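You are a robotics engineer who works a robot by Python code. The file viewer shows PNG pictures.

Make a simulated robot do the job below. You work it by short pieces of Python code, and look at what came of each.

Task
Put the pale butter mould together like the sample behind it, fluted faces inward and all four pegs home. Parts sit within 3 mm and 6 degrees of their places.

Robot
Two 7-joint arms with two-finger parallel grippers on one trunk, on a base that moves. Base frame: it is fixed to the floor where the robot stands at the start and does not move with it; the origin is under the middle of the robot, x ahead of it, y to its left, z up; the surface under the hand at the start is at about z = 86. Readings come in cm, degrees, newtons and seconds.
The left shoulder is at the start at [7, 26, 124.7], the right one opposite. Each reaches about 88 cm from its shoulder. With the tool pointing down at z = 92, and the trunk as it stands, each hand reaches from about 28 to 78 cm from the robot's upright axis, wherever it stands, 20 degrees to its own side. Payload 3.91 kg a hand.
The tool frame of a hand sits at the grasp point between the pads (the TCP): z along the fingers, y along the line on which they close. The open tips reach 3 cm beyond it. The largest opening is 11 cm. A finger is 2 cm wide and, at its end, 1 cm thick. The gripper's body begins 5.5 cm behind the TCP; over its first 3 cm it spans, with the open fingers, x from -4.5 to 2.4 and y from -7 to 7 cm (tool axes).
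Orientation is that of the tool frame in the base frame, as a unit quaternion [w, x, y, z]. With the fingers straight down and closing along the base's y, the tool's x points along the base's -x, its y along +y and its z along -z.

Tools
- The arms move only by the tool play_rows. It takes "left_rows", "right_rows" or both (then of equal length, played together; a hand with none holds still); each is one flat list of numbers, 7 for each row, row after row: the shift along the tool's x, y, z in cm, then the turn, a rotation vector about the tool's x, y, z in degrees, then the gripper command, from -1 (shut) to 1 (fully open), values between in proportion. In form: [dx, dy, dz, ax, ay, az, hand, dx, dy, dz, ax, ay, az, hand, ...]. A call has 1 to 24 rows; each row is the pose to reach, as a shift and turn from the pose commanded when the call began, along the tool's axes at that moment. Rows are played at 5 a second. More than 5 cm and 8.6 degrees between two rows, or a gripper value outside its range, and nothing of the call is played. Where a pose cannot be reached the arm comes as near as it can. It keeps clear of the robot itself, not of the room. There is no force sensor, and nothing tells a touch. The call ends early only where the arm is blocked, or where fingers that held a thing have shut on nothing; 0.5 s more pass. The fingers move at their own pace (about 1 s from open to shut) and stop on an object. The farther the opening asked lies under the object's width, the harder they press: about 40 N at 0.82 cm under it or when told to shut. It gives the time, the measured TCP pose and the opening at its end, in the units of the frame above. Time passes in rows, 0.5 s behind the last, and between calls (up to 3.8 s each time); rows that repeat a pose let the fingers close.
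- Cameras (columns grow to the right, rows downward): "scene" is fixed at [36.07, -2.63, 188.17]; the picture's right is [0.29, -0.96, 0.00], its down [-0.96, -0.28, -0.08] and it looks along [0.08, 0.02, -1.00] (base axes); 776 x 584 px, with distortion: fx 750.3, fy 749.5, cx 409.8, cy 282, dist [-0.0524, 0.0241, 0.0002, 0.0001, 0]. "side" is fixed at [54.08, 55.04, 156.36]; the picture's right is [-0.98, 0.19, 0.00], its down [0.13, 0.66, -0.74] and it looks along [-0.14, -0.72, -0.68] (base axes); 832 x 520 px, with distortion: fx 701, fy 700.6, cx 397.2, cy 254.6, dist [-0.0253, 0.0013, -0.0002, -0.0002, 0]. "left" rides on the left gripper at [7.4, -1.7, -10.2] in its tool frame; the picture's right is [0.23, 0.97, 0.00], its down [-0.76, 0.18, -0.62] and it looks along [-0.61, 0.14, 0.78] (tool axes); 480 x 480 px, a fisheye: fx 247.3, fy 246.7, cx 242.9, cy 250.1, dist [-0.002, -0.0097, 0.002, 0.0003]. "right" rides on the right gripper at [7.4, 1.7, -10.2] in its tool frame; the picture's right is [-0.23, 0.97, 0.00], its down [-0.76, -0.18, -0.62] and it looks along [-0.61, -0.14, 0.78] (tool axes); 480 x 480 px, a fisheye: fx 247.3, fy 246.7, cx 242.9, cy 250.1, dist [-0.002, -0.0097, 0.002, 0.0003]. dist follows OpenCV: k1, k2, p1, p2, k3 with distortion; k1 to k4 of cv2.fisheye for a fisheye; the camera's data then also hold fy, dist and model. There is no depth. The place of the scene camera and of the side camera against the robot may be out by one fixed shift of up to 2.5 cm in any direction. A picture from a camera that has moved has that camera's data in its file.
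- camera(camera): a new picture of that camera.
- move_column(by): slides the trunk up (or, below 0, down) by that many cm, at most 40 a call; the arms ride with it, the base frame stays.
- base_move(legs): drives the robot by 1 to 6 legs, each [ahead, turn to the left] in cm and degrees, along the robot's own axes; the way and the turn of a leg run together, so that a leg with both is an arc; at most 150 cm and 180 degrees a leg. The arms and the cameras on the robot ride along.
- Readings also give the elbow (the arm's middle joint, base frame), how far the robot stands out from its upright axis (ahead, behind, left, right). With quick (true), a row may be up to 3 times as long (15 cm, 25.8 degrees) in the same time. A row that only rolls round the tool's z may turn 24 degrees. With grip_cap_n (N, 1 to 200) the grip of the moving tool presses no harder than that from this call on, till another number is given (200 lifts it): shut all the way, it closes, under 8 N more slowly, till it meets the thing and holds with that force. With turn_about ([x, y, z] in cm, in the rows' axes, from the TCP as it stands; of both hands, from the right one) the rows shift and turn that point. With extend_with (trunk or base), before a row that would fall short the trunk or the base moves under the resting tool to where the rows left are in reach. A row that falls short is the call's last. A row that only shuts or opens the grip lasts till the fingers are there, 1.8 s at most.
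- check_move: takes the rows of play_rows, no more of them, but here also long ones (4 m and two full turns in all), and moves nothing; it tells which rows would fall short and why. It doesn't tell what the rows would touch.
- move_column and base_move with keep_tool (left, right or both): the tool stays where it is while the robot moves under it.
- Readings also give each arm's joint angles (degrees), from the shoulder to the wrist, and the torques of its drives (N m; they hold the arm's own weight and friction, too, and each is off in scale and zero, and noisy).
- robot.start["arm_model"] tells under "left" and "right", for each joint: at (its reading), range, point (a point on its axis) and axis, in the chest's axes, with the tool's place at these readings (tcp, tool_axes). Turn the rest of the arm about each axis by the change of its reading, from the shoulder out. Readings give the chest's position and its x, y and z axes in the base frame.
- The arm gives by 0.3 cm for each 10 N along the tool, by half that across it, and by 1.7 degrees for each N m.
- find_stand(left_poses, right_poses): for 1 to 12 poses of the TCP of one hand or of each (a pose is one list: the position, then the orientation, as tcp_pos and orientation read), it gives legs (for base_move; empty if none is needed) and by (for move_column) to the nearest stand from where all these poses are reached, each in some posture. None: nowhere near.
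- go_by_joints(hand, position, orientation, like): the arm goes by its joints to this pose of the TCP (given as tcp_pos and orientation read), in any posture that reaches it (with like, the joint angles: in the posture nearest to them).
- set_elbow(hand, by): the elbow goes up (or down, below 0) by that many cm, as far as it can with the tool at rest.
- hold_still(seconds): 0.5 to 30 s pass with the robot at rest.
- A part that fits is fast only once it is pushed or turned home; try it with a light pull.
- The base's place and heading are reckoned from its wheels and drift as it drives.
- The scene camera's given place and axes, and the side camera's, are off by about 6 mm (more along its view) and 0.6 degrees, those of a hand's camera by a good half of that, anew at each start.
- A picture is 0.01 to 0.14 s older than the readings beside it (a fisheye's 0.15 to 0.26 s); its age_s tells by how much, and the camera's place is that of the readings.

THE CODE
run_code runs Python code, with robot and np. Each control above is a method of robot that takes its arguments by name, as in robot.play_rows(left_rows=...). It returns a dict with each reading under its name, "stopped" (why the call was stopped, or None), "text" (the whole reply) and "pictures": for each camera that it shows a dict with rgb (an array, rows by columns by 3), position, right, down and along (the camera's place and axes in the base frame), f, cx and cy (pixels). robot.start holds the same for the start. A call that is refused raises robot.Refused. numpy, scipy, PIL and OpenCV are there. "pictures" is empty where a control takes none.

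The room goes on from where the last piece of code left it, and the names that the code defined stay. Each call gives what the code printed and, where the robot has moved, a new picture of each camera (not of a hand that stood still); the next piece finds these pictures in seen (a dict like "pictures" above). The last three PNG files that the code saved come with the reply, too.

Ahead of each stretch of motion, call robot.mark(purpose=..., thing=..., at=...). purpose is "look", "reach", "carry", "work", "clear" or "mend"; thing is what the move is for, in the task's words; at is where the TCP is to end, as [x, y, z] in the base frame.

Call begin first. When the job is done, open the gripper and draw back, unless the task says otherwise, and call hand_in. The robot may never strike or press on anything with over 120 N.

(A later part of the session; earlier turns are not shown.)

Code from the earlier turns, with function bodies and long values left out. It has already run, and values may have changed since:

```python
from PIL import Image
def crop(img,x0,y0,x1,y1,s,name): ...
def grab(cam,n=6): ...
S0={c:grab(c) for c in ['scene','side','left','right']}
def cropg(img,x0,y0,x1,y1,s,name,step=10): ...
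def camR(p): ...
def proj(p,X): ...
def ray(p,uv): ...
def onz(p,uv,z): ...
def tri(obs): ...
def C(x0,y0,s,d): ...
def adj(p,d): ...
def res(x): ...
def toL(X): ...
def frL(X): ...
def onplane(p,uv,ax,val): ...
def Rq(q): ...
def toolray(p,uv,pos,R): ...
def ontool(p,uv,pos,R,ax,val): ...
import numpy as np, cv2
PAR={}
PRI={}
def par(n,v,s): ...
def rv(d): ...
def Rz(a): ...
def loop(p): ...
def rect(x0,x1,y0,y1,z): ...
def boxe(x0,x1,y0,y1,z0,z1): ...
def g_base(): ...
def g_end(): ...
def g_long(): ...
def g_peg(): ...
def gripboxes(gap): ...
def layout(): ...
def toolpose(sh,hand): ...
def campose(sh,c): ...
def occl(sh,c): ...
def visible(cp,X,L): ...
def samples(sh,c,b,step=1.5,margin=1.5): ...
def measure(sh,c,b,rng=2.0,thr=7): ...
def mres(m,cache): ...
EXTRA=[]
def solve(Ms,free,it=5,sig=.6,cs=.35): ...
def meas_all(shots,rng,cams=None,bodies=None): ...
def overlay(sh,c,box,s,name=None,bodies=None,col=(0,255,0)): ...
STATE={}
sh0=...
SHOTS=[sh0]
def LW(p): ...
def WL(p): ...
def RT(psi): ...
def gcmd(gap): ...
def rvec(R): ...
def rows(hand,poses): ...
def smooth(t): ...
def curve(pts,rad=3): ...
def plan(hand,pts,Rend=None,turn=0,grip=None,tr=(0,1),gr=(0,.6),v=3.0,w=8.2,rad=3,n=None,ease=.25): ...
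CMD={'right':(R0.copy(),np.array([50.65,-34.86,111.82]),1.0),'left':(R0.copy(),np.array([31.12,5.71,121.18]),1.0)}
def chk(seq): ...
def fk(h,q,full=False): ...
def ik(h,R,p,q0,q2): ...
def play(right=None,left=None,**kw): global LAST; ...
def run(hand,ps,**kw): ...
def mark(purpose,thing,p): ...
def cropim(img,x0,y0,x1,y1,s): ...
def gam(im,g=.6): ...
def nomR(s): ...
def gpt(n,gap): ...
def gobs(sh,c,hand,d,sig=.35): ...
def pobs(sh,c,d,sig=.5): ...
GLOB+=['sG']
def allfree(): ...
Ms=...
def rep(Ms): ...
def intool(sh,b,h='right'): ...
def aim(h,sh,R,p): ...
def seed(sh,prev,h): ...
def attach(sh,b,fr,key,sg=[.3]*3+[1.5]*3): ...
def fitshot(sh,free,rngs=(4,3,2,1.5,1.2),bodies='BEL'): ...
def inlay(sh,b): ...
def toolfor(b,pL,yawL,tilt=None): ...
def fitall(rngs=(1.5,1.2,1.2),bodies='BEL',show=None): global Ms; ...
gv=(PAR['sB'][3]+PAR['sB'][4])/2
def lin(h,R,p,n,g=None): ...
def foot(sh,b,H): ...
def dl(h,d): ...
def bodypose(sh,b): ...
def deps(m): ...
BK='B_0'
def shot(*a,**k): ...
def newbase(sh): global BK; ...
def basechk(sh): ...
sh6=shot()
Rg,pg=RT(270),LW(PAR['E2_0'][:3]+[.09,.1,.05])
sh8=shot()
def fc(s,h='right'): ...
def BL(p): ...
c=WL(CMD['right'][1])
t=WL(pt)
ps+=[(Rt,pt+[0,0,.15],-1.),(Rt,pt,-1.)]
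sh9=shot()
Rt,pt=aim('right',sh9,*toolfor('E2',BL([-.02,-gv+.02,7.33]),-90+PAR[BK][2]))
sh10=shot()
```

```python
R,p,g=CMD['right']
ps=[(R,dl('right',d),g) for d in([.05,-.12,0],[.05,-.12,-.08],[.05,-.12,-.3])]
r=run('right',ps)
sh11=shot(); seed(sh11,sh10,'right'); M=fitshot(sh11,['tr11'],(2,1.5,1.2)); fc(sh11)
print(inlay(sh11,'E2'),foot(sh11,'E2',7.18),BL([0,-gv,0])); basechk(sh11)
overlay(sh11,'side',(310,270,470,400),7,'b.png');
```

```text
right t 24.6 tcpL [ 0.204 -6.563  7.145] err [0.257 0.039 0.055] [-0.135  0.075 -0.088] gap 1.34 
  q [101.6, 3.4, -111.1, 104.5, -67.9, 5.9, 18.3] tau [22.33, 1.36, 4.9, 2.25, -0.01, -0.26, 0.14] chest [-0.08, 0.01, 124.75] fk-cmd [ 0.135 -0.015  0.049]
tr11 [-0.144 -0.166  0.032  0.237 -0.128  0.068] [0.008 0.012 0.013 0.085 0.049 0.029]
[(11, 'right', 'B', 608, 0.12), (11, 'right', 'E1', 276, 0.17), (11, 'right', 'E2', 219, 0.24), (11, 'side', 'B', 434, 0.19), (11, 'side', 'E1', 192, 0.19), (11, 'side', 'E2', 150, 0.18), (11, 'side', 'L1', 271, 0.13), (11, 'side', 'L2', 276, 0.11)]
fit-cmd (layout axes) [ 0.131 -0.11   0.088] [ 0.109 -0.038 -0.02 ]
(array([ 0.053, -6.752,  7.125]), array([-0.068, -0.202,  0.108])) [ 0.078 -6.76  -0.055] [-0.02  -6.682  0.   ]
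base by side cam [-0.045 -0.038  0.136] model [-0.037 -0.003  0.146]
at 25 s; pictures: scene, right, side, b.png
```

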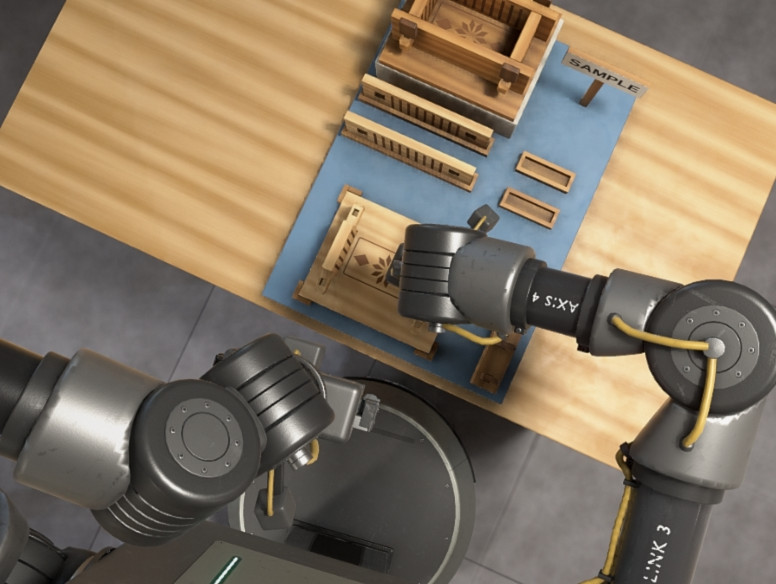

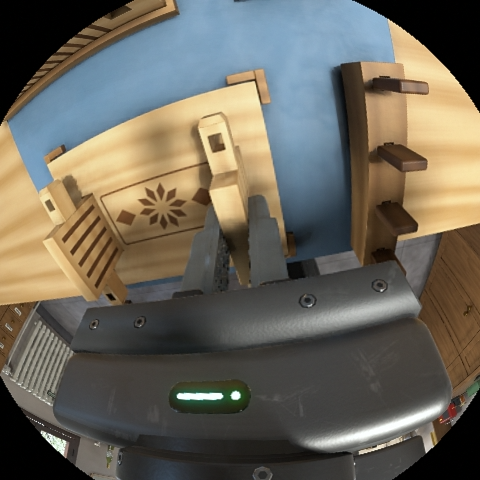

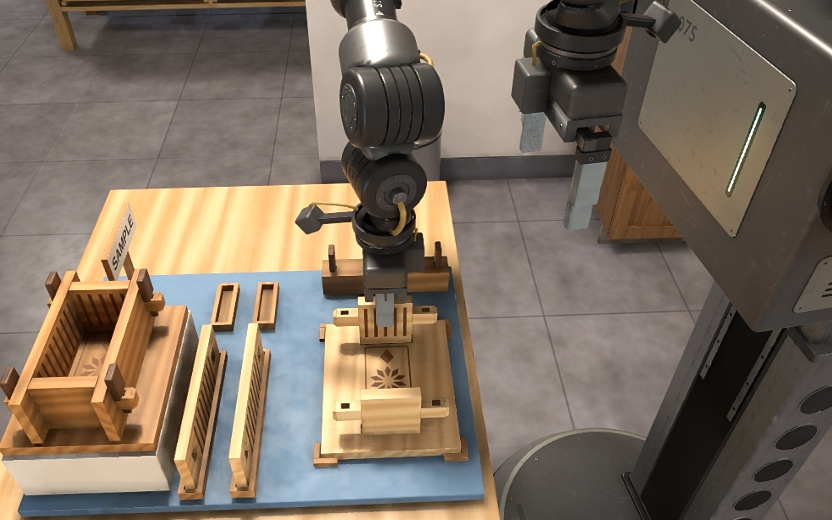

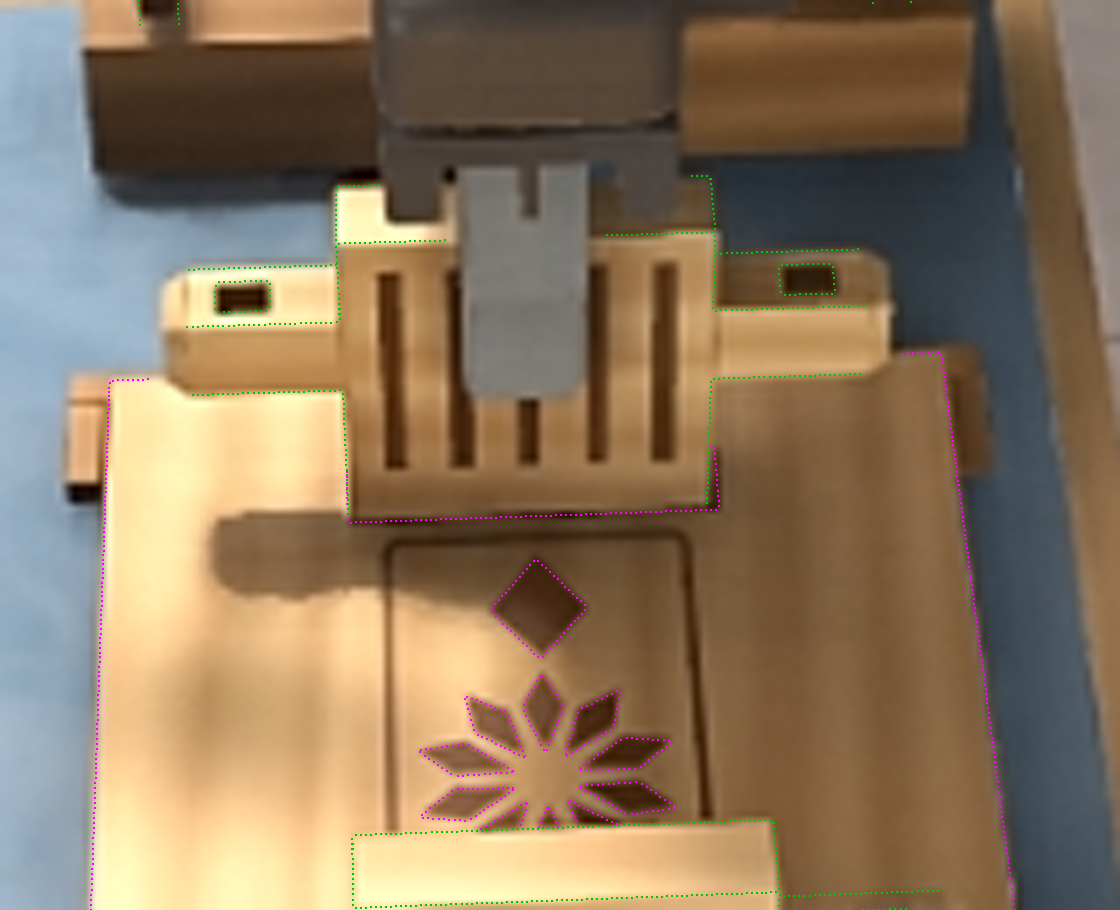

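```python
R,p,g=CMD['right']
ps=[(R,dl('right',d),g) for d in([-.04,.03,-.1],[-.05,.035,-.35],[-.05,.035,-.56])]
r=run('right',ps)
sh12=shot(); seed(sh12,sh11,'right'); k=newbase(sh12); M=fitshot(sh12,['tr12',k],(3,2,1.5,1.2)); fc(sh12)
print(inlay(sh12,'E2'),foot(sh12,'E2',7.18),BL([0,-gv,0]))
overlay(sh12,'side',(310,270,470,400),7,'b.png');
```

```text
right t 25.5 tcpL [ 0.019 -6.54   6.675] err [0.122 0.047 0.145] [-0.029 -0.047 -0.088] gap 1.34 
  q [101.0, 3.3, -111.3, 104.5, -67.8, 5.3, 18.4] tau [19.47, 1.93, 4.11, 2.58, 0.16, 0.02, 0.02] chest [-0.09, 0.0, 124.76] fk-cmd [ 0.035 -0.045  0.115]
tr12 [-0.034 -0.163 -0.116  0.165  0.029  0.035] [0.01  0.012 0.012 0.082 0.053 0.042]
B_s12 [-0.042 -0.022  0.102] [0.005 0.005 0.042]
[(12, 'right', 'B', 636, 0.12), (12, 'right', 'E1', 270, 0.2), (12, 'right', 'E2', 217, 0.24), (12, 'side', 'B', 431, 0.13), (12, 'side', 'E1', 192, 0.19), (12, 'side', 'E2', 141, 0.14), (12, 'side', 'L1', 272, 0.13), (12, 'side', 'L2', 276, 0.11)]
fit-cmd (layout axes) [ 0.103 -0.103  0.029] [ 0.137  0.002 -0.053]
(array([-0.025, -6.71 ,  6.506]), array([-0.039, -0.163,  0.075])) [-0.004 -6.715 -0.674] [-0.03  -6.702  0.   ]
at 26 s; pictures: scene, right, side, b.png
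```

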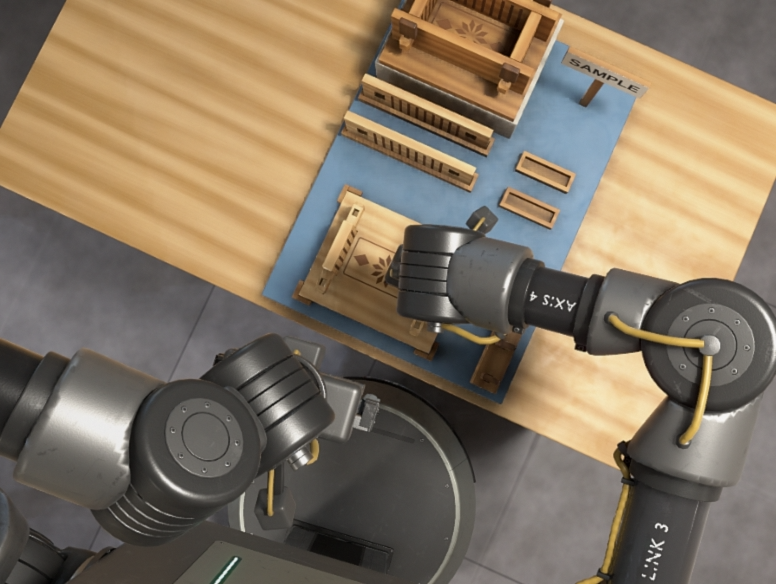

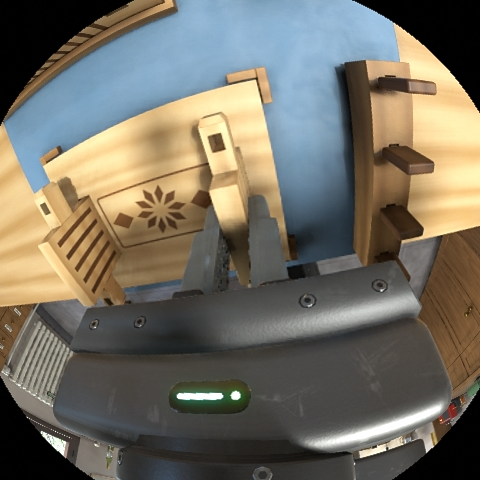

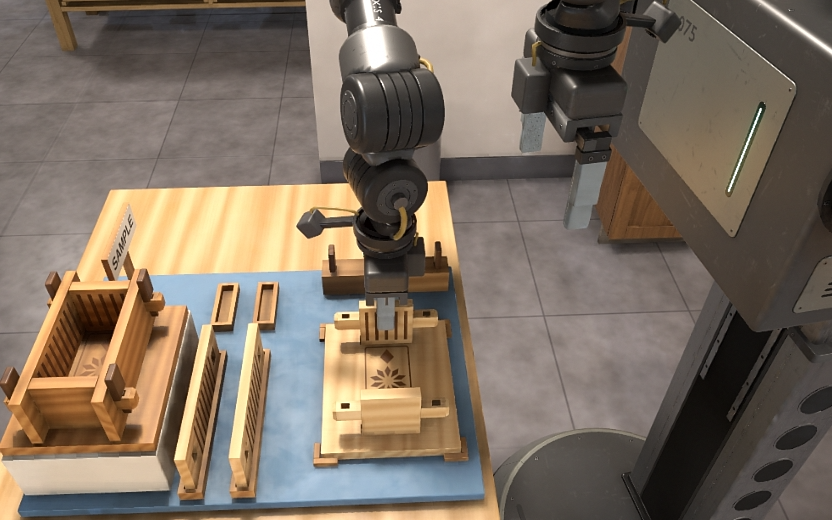

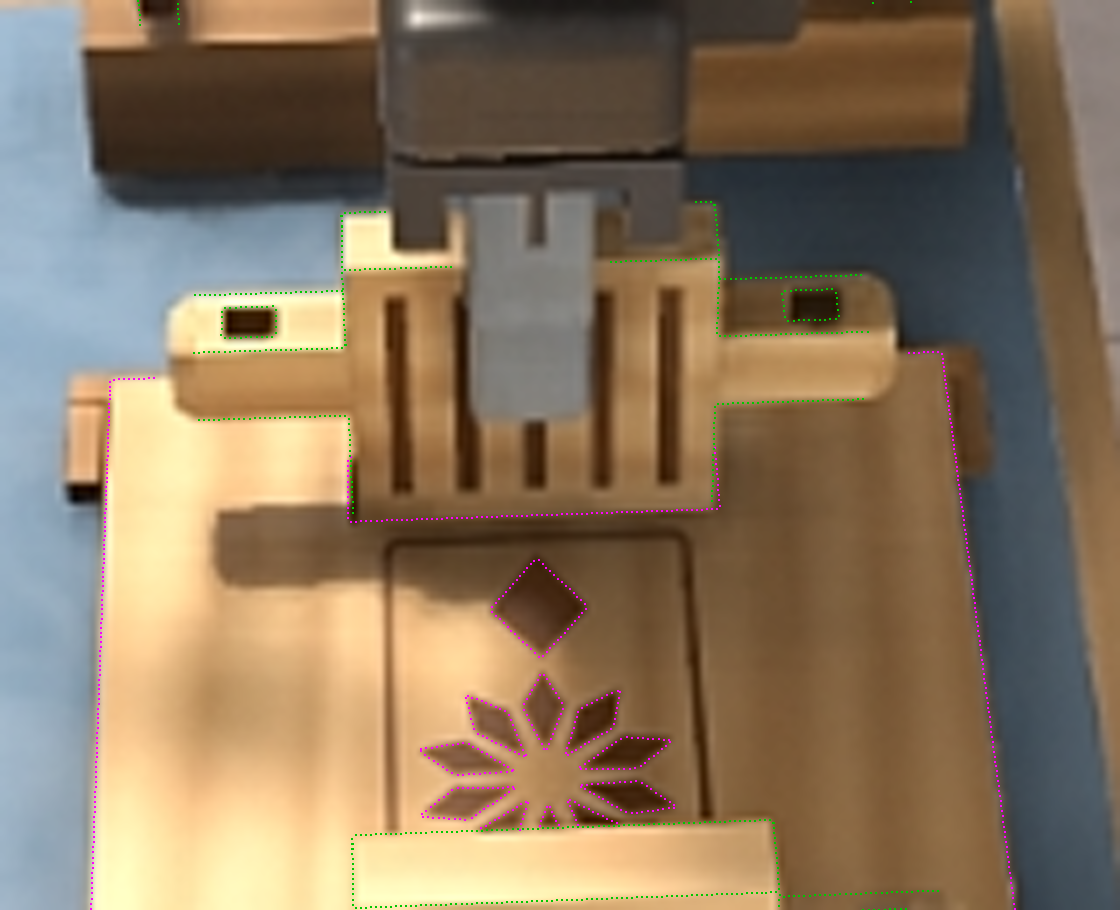

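```python
R,p,g=CMD['right']; c=WL(p)
mark('clear','second end piece in the right groove',LW([0,-23,13]))
CMD0=CMD['right']; CMD['right']=(R,p,gcmd(3.6))
ps=[(R,p,gcmd(3.6))]+plan('right',[LW([c[0],c[1],13]),LW([0,-23,13])],Rend=RT(180),rad=2.5); CMD['right']=CMD0
run('right',ps)
l1=PAR['L1_0'][:3]
ps=plan('left',[LW([l1[0]-1,l1[1],16]),LW([l1[0],l1[1],10])],Rend=RT(90),grip=gcmd(3.8),tr=(.05,.9),gr=(0,.8))
print(len(ps),robot.check_move(left_rows=rows('left',ps))['text'])
mark('reach','nearer long side of the butter mould',LW(l1))
run('left',ps)
sh13=shot(('left','right','side','scene')); attach(sh12,'E2','L','E2_a'); sh13['state']['E2']=STATE['E2']; sh12['state']['E2']=sh11['state']['E2']
M=fitshot(sh13,['tr13','tl13','E2_a'],(5,4,3,2,1.5,1.2)); print(intool(sh13,'L1','left'))
overlay(sh13,'left',(0,0,480,360),3,'a.png');overlay(sh13,'right',(0,60,320,320),4,'b.png');
```

```text
right t 28.5 tcpL [ -0.183 -22.77   13.005] err [-0.148  0.254  0.005] [-0.123 -0.106  0.177] gap 3.57 
  q [111.1, 28.7, -111.8, 126.2, -70.4, 8.3, 13.5] tau [19.89, -1.22, 4.25, 2.33, -0.12, -0.11, 0.08] chest [-0.09, -0.01, 124.75] fk-cmd [-0.163  0.204  0.152]
16 every row is in reach
left t 32.2 tcpL [15.987  3.821 10.005] err [ 0.03  -0.151  0.005] [-0.15   0.173  0.136] gap 3.9 
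  q [103.8, -6.5, -126.5, 57.9, -63.3, 31.4, -120.8] tau [16.91, 2.34, 3.62, -2.44, -0.09, -0.22, -0.13] chest [0.03, -0.17, 124.81] fk-cmd [-0.004  0.02   0.055]
tr13 [ 0.052 -0.055  0.096 -0.06  -0.019 -0.01 ] [0.03  0.015 0.037 0.066 0.074 0.056]
tl13 [-0.272 -0.096  0.093 -0.052  0.037  0.068] [0.004 0.01  0.008 0.052 0.03  0.019]
E2_a [-0.071 -6.691  6.545  0.142  0.151  0.041] [0.01  0.009 0.009 0.177 0.097 0.082]
[(13, 'left', 'B', 488, 0.24), (13, 'left', 'E1', 172, 0.12), (13, 'left', 'E2', 152, 0.15), (13, 'left', 'L1', 302, 0.15), (13, 'left', 'L2', 285, 0.11), (13, 'right', 'B', 313, 0.11), (13, 'right', 'E1', 162, 0.16), (13, 'right', 'E2', 200, 0.1), (13, 'right', 'L1', 17, 0.18), (13, 'side', 'B', 432, 0.12), (13, 'side', 'E1', 193, 0.17), (13, 'side', 'E2', 182, 0.12), (13, 'side', 'L1', 191, 0.16), (13, 'side', 'L2', 191, 0.11)]
(array([[ 0.004, -1.   ,  0.005],
       [-1.   , -0.004,  0.002],
       [-0.002, -0.005, -1.   ]]), array([-0.297, -0.22 ,  4.654]))
at 32 s; pictures: scene, right, left, side, a.png, b.png
```

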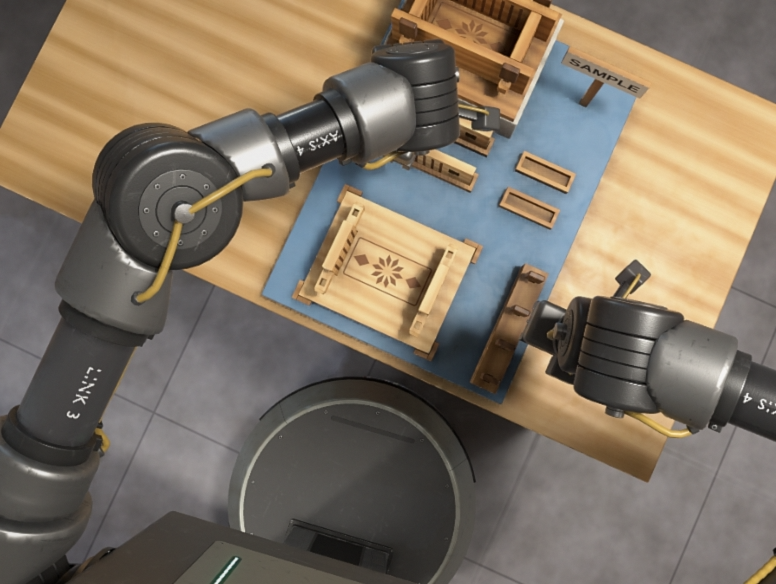

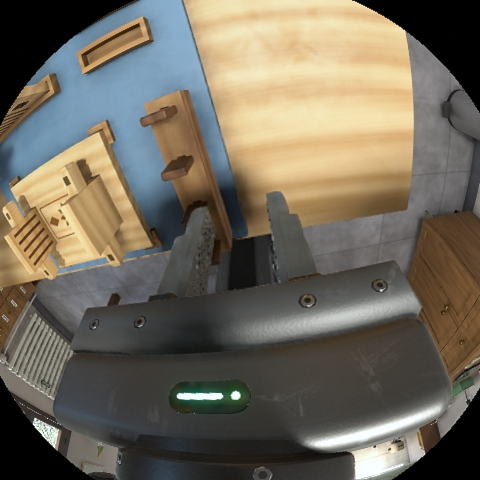

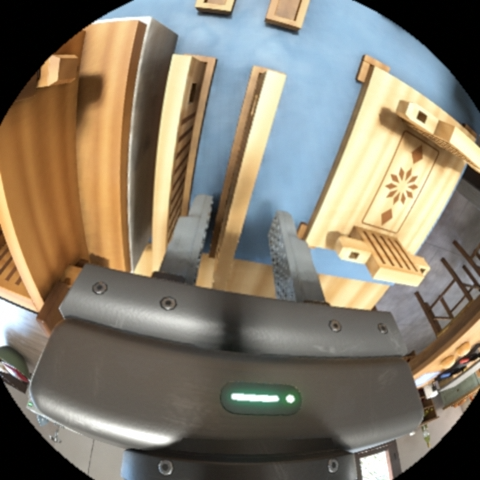

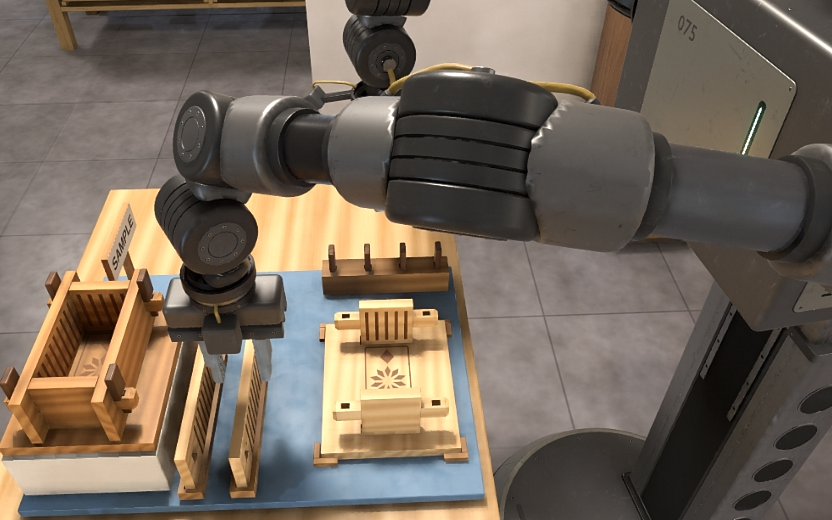

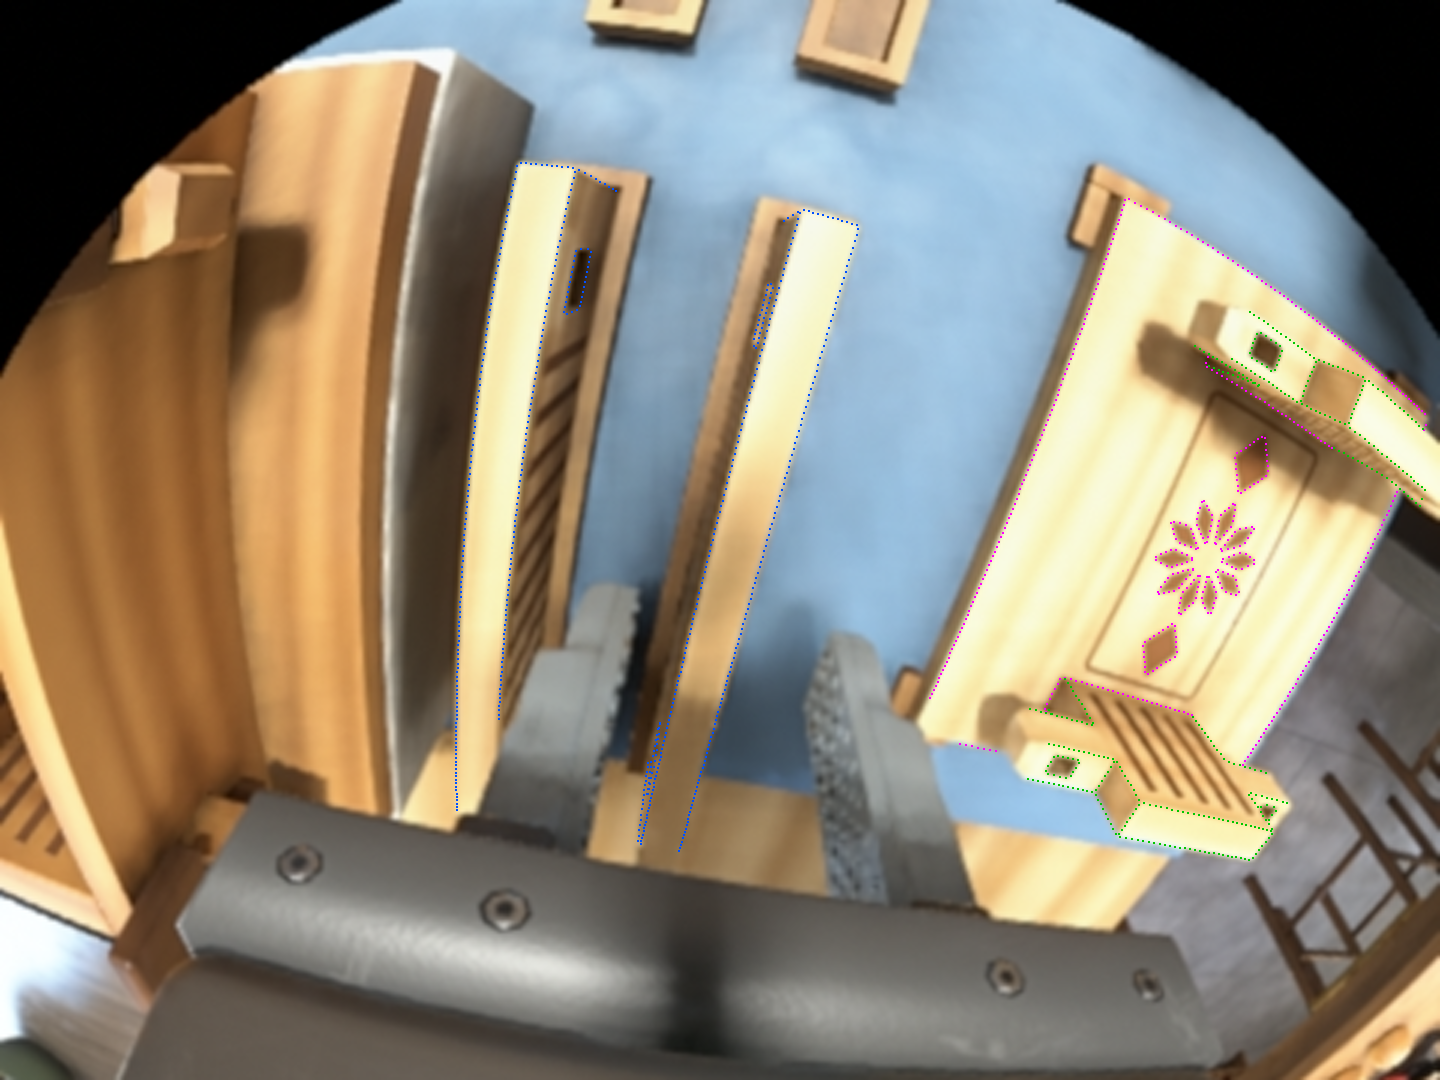

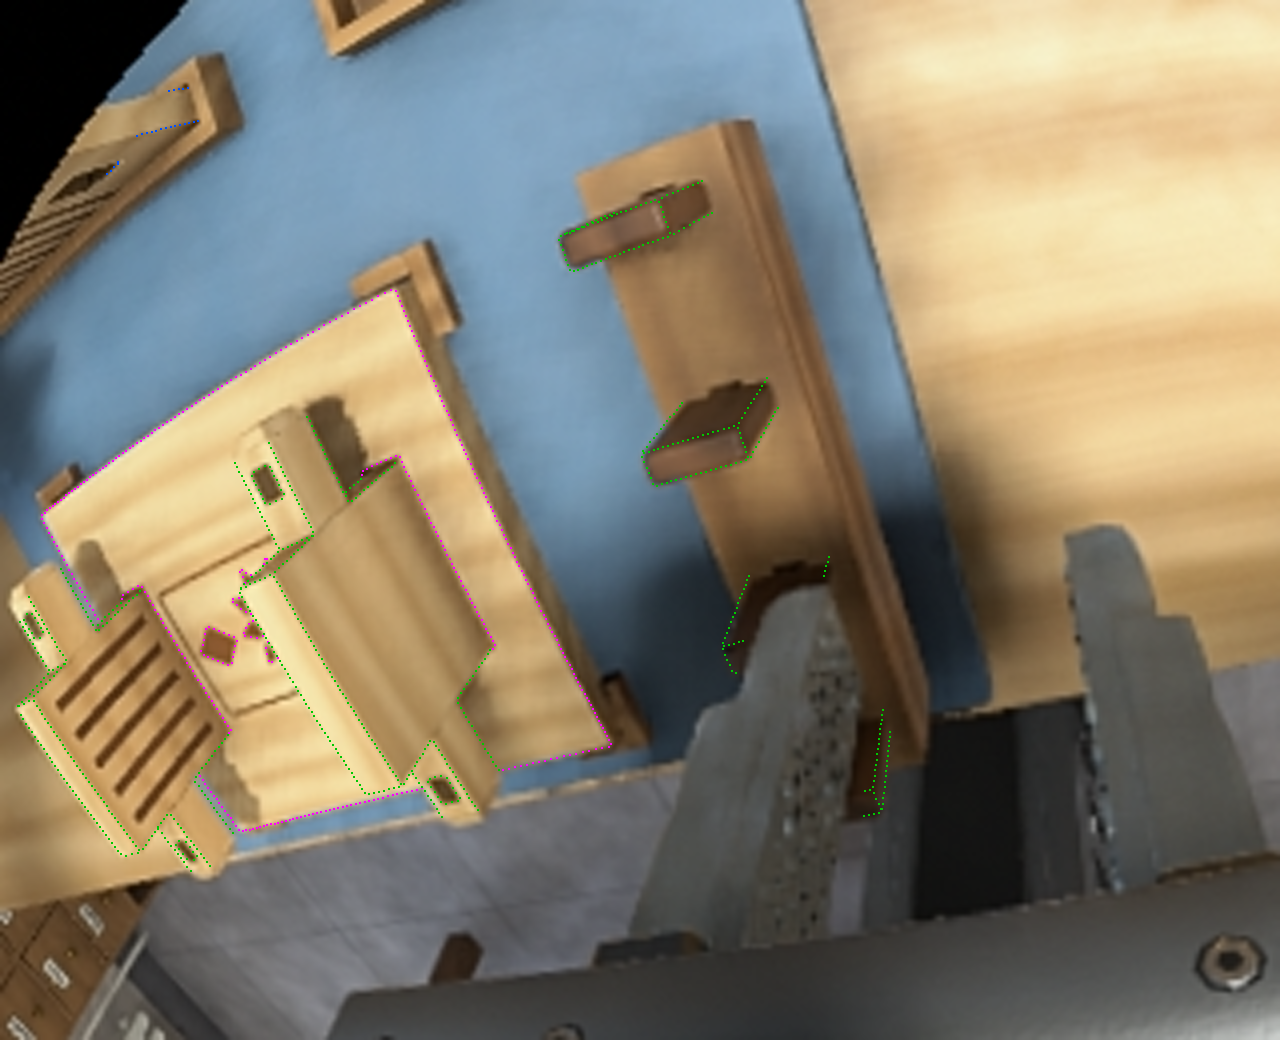

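```python
a=np.vstack([np.hstack([cropim(S0['left']['rgb'],105,175,175,235,10),cropim(S0['left']['rgb'],295,210,365,270,10)]),
 np.hstack([cropim(sh13['pics']['left']['rgb'],165,185,235,245,10),cropim(sh13['pics']['left']['rgb'],250,200,320,260,10)])])
Image.fromarray(gam(a,.8)).save('a.png')
cropg(gam(sh13['pics']['side']['rgb']),160,265,295,395,9,'b.png')
cropg(gam(sh13['pics']['left']['rgb'],.8),55,250,415,360,4,'c.png')
```

```text
at 32 s; pictures: a.png, b.png, c.png
```

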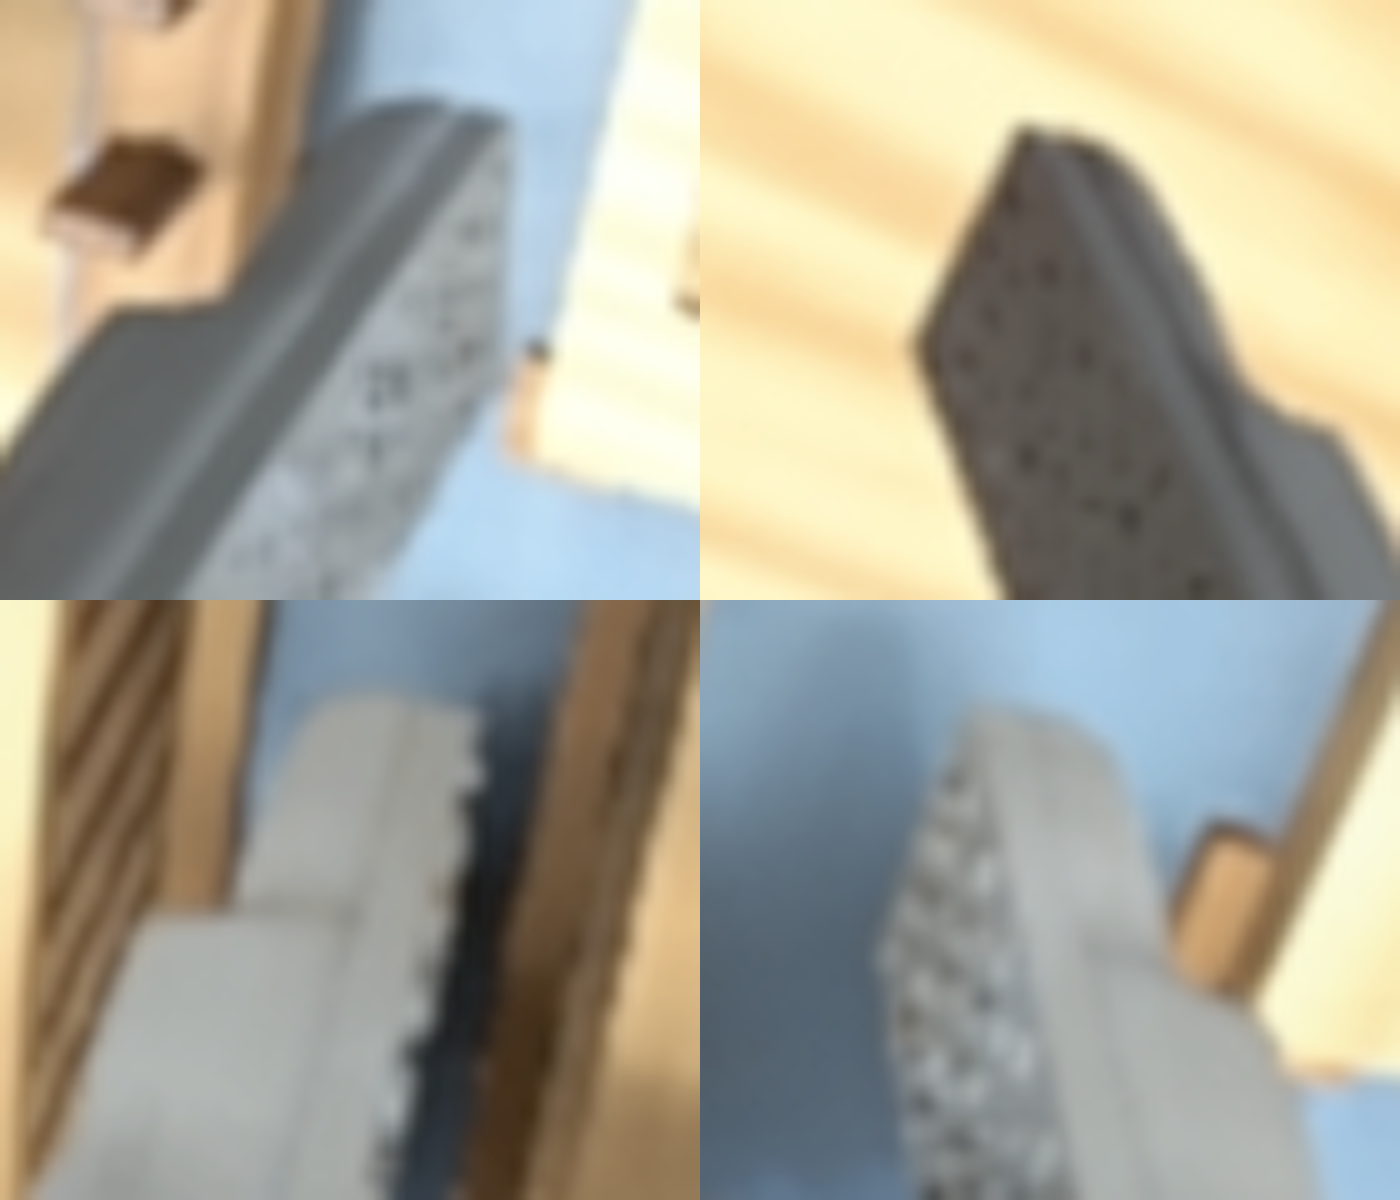

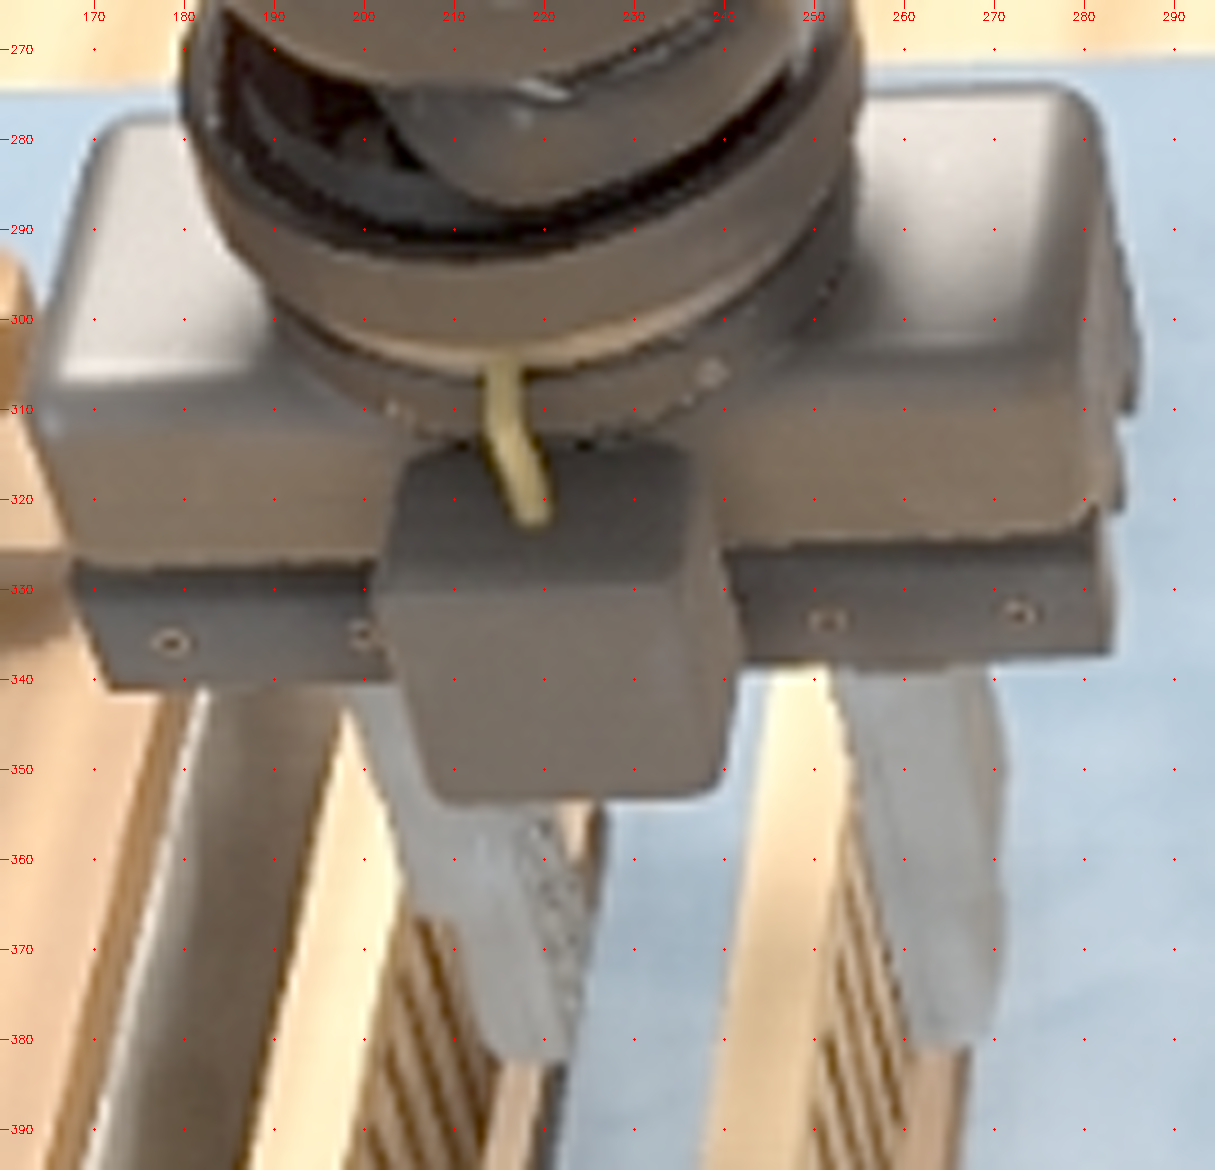

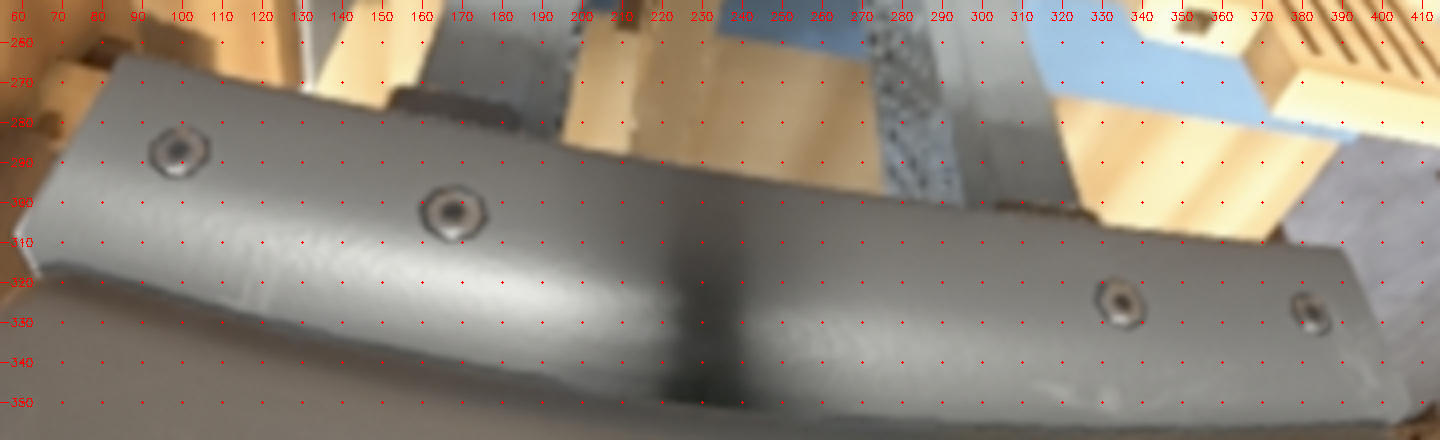

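```python
gobs(sh0,'left','left',{**C(105,175,10,{('f',1,-1):(514,118),('f',-1,-1):(500,386)}),**C(295,210,10,{('f',1,1):(322,121),('f',-1,1):(211,347)})})
gobs(sh13,'left','left',{**C(165,185,10,{('f',1,-1):(485,112)}),**C(250,200,10,{('f',1,1):(272,102),('f',-1,1):(174,352)}),**C(55,250,4,{('s2',1,-1):(179,150),('s1',1,-1):(454,212),('s1',1,1):(1121,303),('s2',1,1):(1312,313),('r',1,-1):(118,52),('r',1,1):(1343,249)})})
gobs(sh13,'side','left',C(160,265,9,{('r',-1,-1):(108,692),('r',-1,1):(1116,655),('s2',-1,-1):(170,642),('s1',-1,-1):(364,636),('s1',-1,1):(828,621),('s2',-1,1):(1020,614)}))
def allfree(): return GLOB+[s[h+'_k'] for s in SHOTS for h in('left','right')]+[v[1] for s in SHOTS for v in s['state'].values()]+[s.get('Bk','B_0') for s in SHOTS]
sh13['use']=['left','right','side','scene']; sh13['skip']=[('scene','L1'),('scene','L2')]
for k in('E1_a','E2_a','E1_0','E2_0','L1_0','L2_0'): PRI[k][1][3:5]=.03
def fitall(rngs=(1.5,1.2,1.2),bodies='BEL',show=None):
    global Ms
    for rng in rngs:
        Ms=[];seenk={}
        for m in meas_all(SHOTS,rng,bodies=bodies):
            if m['c'] in('side','scene'):
                s=('L',m['sh'].get('Bk','B_0')) if m['b']=='B' else m['sh']['state'][m['b']]
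                if s[0]=='L':
                    key=(m['c'],s[1]); seenk[key]=seenk.get(key,0)+1
                    if seenk[key]>2: continue
            Ms.append(m)
        sd=solve(Ms,allfree(),2)
    for k in sd:
        if (show and k in show) or (not show and k[0]!='P' and k[0]!='t'): print(k,PAR[k],sd[k])
    rep([m for m in Ms if m['sh'] is SHOTS[-1]])
fitall(); print([np.round(f()*.35,1) for f,_ in EXTRA])
print(intool(sh13,'L1','left')); fc(sh13,'left'); print(PAR['tl13'])
sc=C(370,0,7,dict(sLfl=(174,58),sLnl=(150,110),sLfr=(1147,485),pkL=(268,156),pkR=(985,472),sbNL=(62,414),sbNR=(1005,832)))
sdd={**C(0,355,8,dict(sbNL=(1227,702),sLfl=(727,378),sLnl=(820,376),pkL=(884,136))),**C(30,255,8,dict(sbNR=(1251,404),sLfr=(840,113),pkR=(893,160)))}
for k in sc: print(k,WL(tri([(campose(sh0,'scene'),sc[k]),(campose(sh0,'side'),sdd[k])])[0]))
```

```text
lay [46.434  3.076 88.892 -8.345] [0.034 0.035 0.058 0.06 ]
sB [7.768 9.574 3.368 5.913 7.445 3.769 0.884 1.141 0.567 2.314 1.556 0.364] [0.012 0.015 0.007 0.01  0.012 0.007 0.008 0.011 0.014 0.015 0.011 0.004]
sE [0.689 3.257 7.189 1.979 3.719 5.95  6.6   4.965 0.477 0.361] [0.002 0.006 0.018 0.005 0.008 0.001 0.001 0.009 0.003 0.002]
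sL [0.57  9.167 6.5   6.688 0.784 1.903 3.786] [0.002 0.016 0.2   0.019 0.015 0.026 0.036]
shift [ 1.376 -0.262  0.879] [0.292 0.289 0.304]
c_scene [ 0.209  0.228  0.255  0.077 -0.263 -0.401] [0.29  0.286 0.28  0.06  0.086 0.059]
c_side [-0.111 -0.247 -0.192 -0.234  0.162 -0.101] [0.289 0.286 0.279 0.027 0.032 0.058]
c_left [ 0.366  0.017 -0.27   0.199  0.012 -0.413] [0.018 0.014 0.048 0.05  0.072 0.066]
c_right [ 0.164  0.295 -0.221  0.017 -0.398  0.285] [0.016 0.011 0.047 0.035 0.046 0.046]
b_scene [0.026] [0.015]
b_side [0.04] [0.011]
b_left [0.244] [0.02]
b_right [0.055] [0.012]
sG [ 0.988  3.035  2.313  5.5   -5.522 -6.384  2.503  4.568  2.381  0.08 ] [0.007 0.043 0.02  0.018 0.047 0.046 0.009 0.014 0.017 0.009]
E1_0 [ 15.943 -13.943   6.148   0.001  -0.      0.082] [0.027 0.025 0.023 0.03  0.029 0.058]
E2_0 [ 21.415 -13.949   6.144   0.005  -0.006  -0.011] [0.034 0.025 0.019 0.029 0.029 0.049]
L1_0 [15.949  3.978  5.48  -0.002 -0.014 -0.023] [0.026 0.011 0.014 0.028 0.029 0.03 ]
L2_0 [21.429  3.988  5.479  0.001 -0.011 -0.042] [0.034 0.013 0.018 0.029 0.029 0.033]
E1_g [-0.182 -0.004 -0.196  0.043 -0.113 -0.088] [0.012 0.007 0.046 0.058 0.081 0.054]
E1_a [-0.131  6.63   6.53   0.027  0.017 -0.065] [0.007 0.012 0.011 0.029 0.026 0.05 ]
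E2_g [-0.063 -0.009  0.088 -0.006 -0.235  0.069] [0.012 0.006 0.046 0.054 0.075 0.055]
E2_a [-0.075 -6.692  6.552  0.001  0.005  0.047] [0.011 0.012 0.014 0.029 0.029 0.071]
B_0 [ 0. -0. -0.] [0. 0. 0.]
B_s5 [-0.037 -0.005  0.172] [0.004 0.004 0.033]
B_s12 [-0.039 -0.013  0.141] [0.004 0.004 0.034]
[(13, 'left', 'B', 491, 0.2), (13, 'left', 'E1', 175, 0.11), (13, 'left', 'E2', 153, 0.13), (13, 'left', 'L1', 308, 0.14), (13, 'left', 'L2', 283, 0.09), (13, 'right', 'B', 312, 0.1), (13, 'right', 'E1', 162, 0.17), (13, 'right', 'E2', 202, 0.09), (13, 'right', 'L1', 17, 0.19), (13, 'side', 'B', 431, 0.12), (13, 'side', 'E2', 183, 0.13), (13, 'scene', 'B', 567, 0.09), (13, 'scene', 'E1', 151, 0.08), (13, 'scene', 'E2', 147, 0.12)]
[array([ 0.2, -0.1,  0.5, -0.1, -0. ,  0. , -0.3,  0.3]), array([ 0.1, -0.2, -0.1,  0.2,  0.3,  0.6,  0.2, -0.3,  0. , -0.2, -0.4, -0.1, -0.2, -0.1,  0.5,  0.2,  0.3,  0.1]), array([-0.5, -0.4,  0. , -0.4,  0.1, -0.3, -0.1, -0.3, -0.4, -0.6, -0.3, -0.5, -0.2, -0.2, -0.1, -0.1]), array([ 0.1, -0.4,  0.1, -0.1, -0.2,  0.1, -0.4,  0.4]), array([-0.8,  0.2, -0.3, -0.2,  0.6, -0.1, -0.5,  0.1, -0.4,  0.1,  0. ,  0. ,  0. ,  0.1,  0.8, -0.2,  0.7, -0. ]), array([-0.2,  0.2,  0.1,  0.3,  0.5,  0.1,  0.2,  0.1,  0.3, -0.1,  0.2, -0. ])]
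(array([[ 0.003, -1.   ,  0.003],
       [-1.   , -0.003,  0.002],
       [-0.002, -0.003, -1.   ]]), array([-0.122, -0.127,  4.558]))
fit-cmd (layout axes) [-0.105 -0.04   0.025] [-0.168  0.126  0.1  ]
[-0.14   0.127  0.02   0.002 -0.024 -0.035]
sLfl [28.358 11.626 13.504]
sLnl [27.31  11.611 13.473]
sLfr [28.37  -6.702 13.475]
pkL [26.815  9.15  14.862]
pkR [26.752 -4.14  14.964]
sbNL [23.945 12.02   6.992]
sbNR [23.915 -6.947  7.041]
at 32 s; pictures: none, as the robot has not moved
```

```python
Rg,pg=RT(89.95),LW(PAR['L1_0'][:3]+[.09,0,0])
ps=plan('left',[pg+[0,0,2.2],pg],Rend=Rg,grip=gcmd(2.8),v=1.6,gr=(0,1))
ps+=[(Rg,pg,gcmd(2.8)),(Rg,pg,-1.)]
r=run('left',ps,grip_cap_n=25)
ALL=('left','right','side','scene')
def shotL(fit=('left','right','side')):
    sh=shot(ALL,fit); sh['right']=sh13['right']; sh['right_k']='tr13'; return sh
sh14=shotL(); attach(sh14,'L1','left','L1_g',[.3]*3+[.15,.4,.15])
M=fitshot(sh14,['tl14','L1_g']); print(inlay(sh14,'L1')); fc(sh14,'left')
overlay(sh14,'left',(80,0,480,320),3,'a.png');
```

```text
left t 34.7 tcpL [15.973  3.874  5.438] err [-0.08  -0.094 -0.042] [0.012 0.162 0.206] gap 1.13 
  q [99.1, -7.2, -128.2, 55.8, -60.7, 28.8, -120.7] tau [16.9, 1.2, 3.62, -2.21, -0.06, -0.11, -0.23] chest [0.03, -0.15, 124.81] fk-cmd [-0.083  0.066  0.077]
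tl14 [-0.082  0.082  0.082 -0.058 -0.143 -0.054] [0.004 0.005 0.009 0.037 0.038 0.016]
L1_g [-0.062 -0.002  0.02   0.152 -0.259  0.13 ] [0.008 0.004 0.023 0.088 0.155 0.034]
[(14, 'left', 'B', 506, 0.22), (14, 'left', 'E1', 186, 0.12), (14, 'left', 'E2', 76, 0.14), (14, 'left', 'L1', 230, 0.12), (14, 'left', 'L2', 334, 0.12), (14, 'right', 'B', 312, 0.1), (14, 'right', 'E1', 163, 0.18), (14, 'right', 'E2', 199, 0.1), (14, 'right', 'L1', 20, 0.26), (14, 'side', 'B', 431, 0.12), (14, 'side', 'E1', 194, 0.19), (14, 'side', 'E2', 184, 0.13), (14, 'side', 'L1', 136, 0.14), (14, 'side', 'L2', 170, 0.1)]
(array([15.881,  4.005,  5.5  ]), array([ 0.211, -0.14 , -0.029]))
fit-cmd (layout axes) [-0.159 -0.035  0.04 ] [-0.048  0.012  0.151]
at 35 s; pictures: scene, left, side, a.png
```

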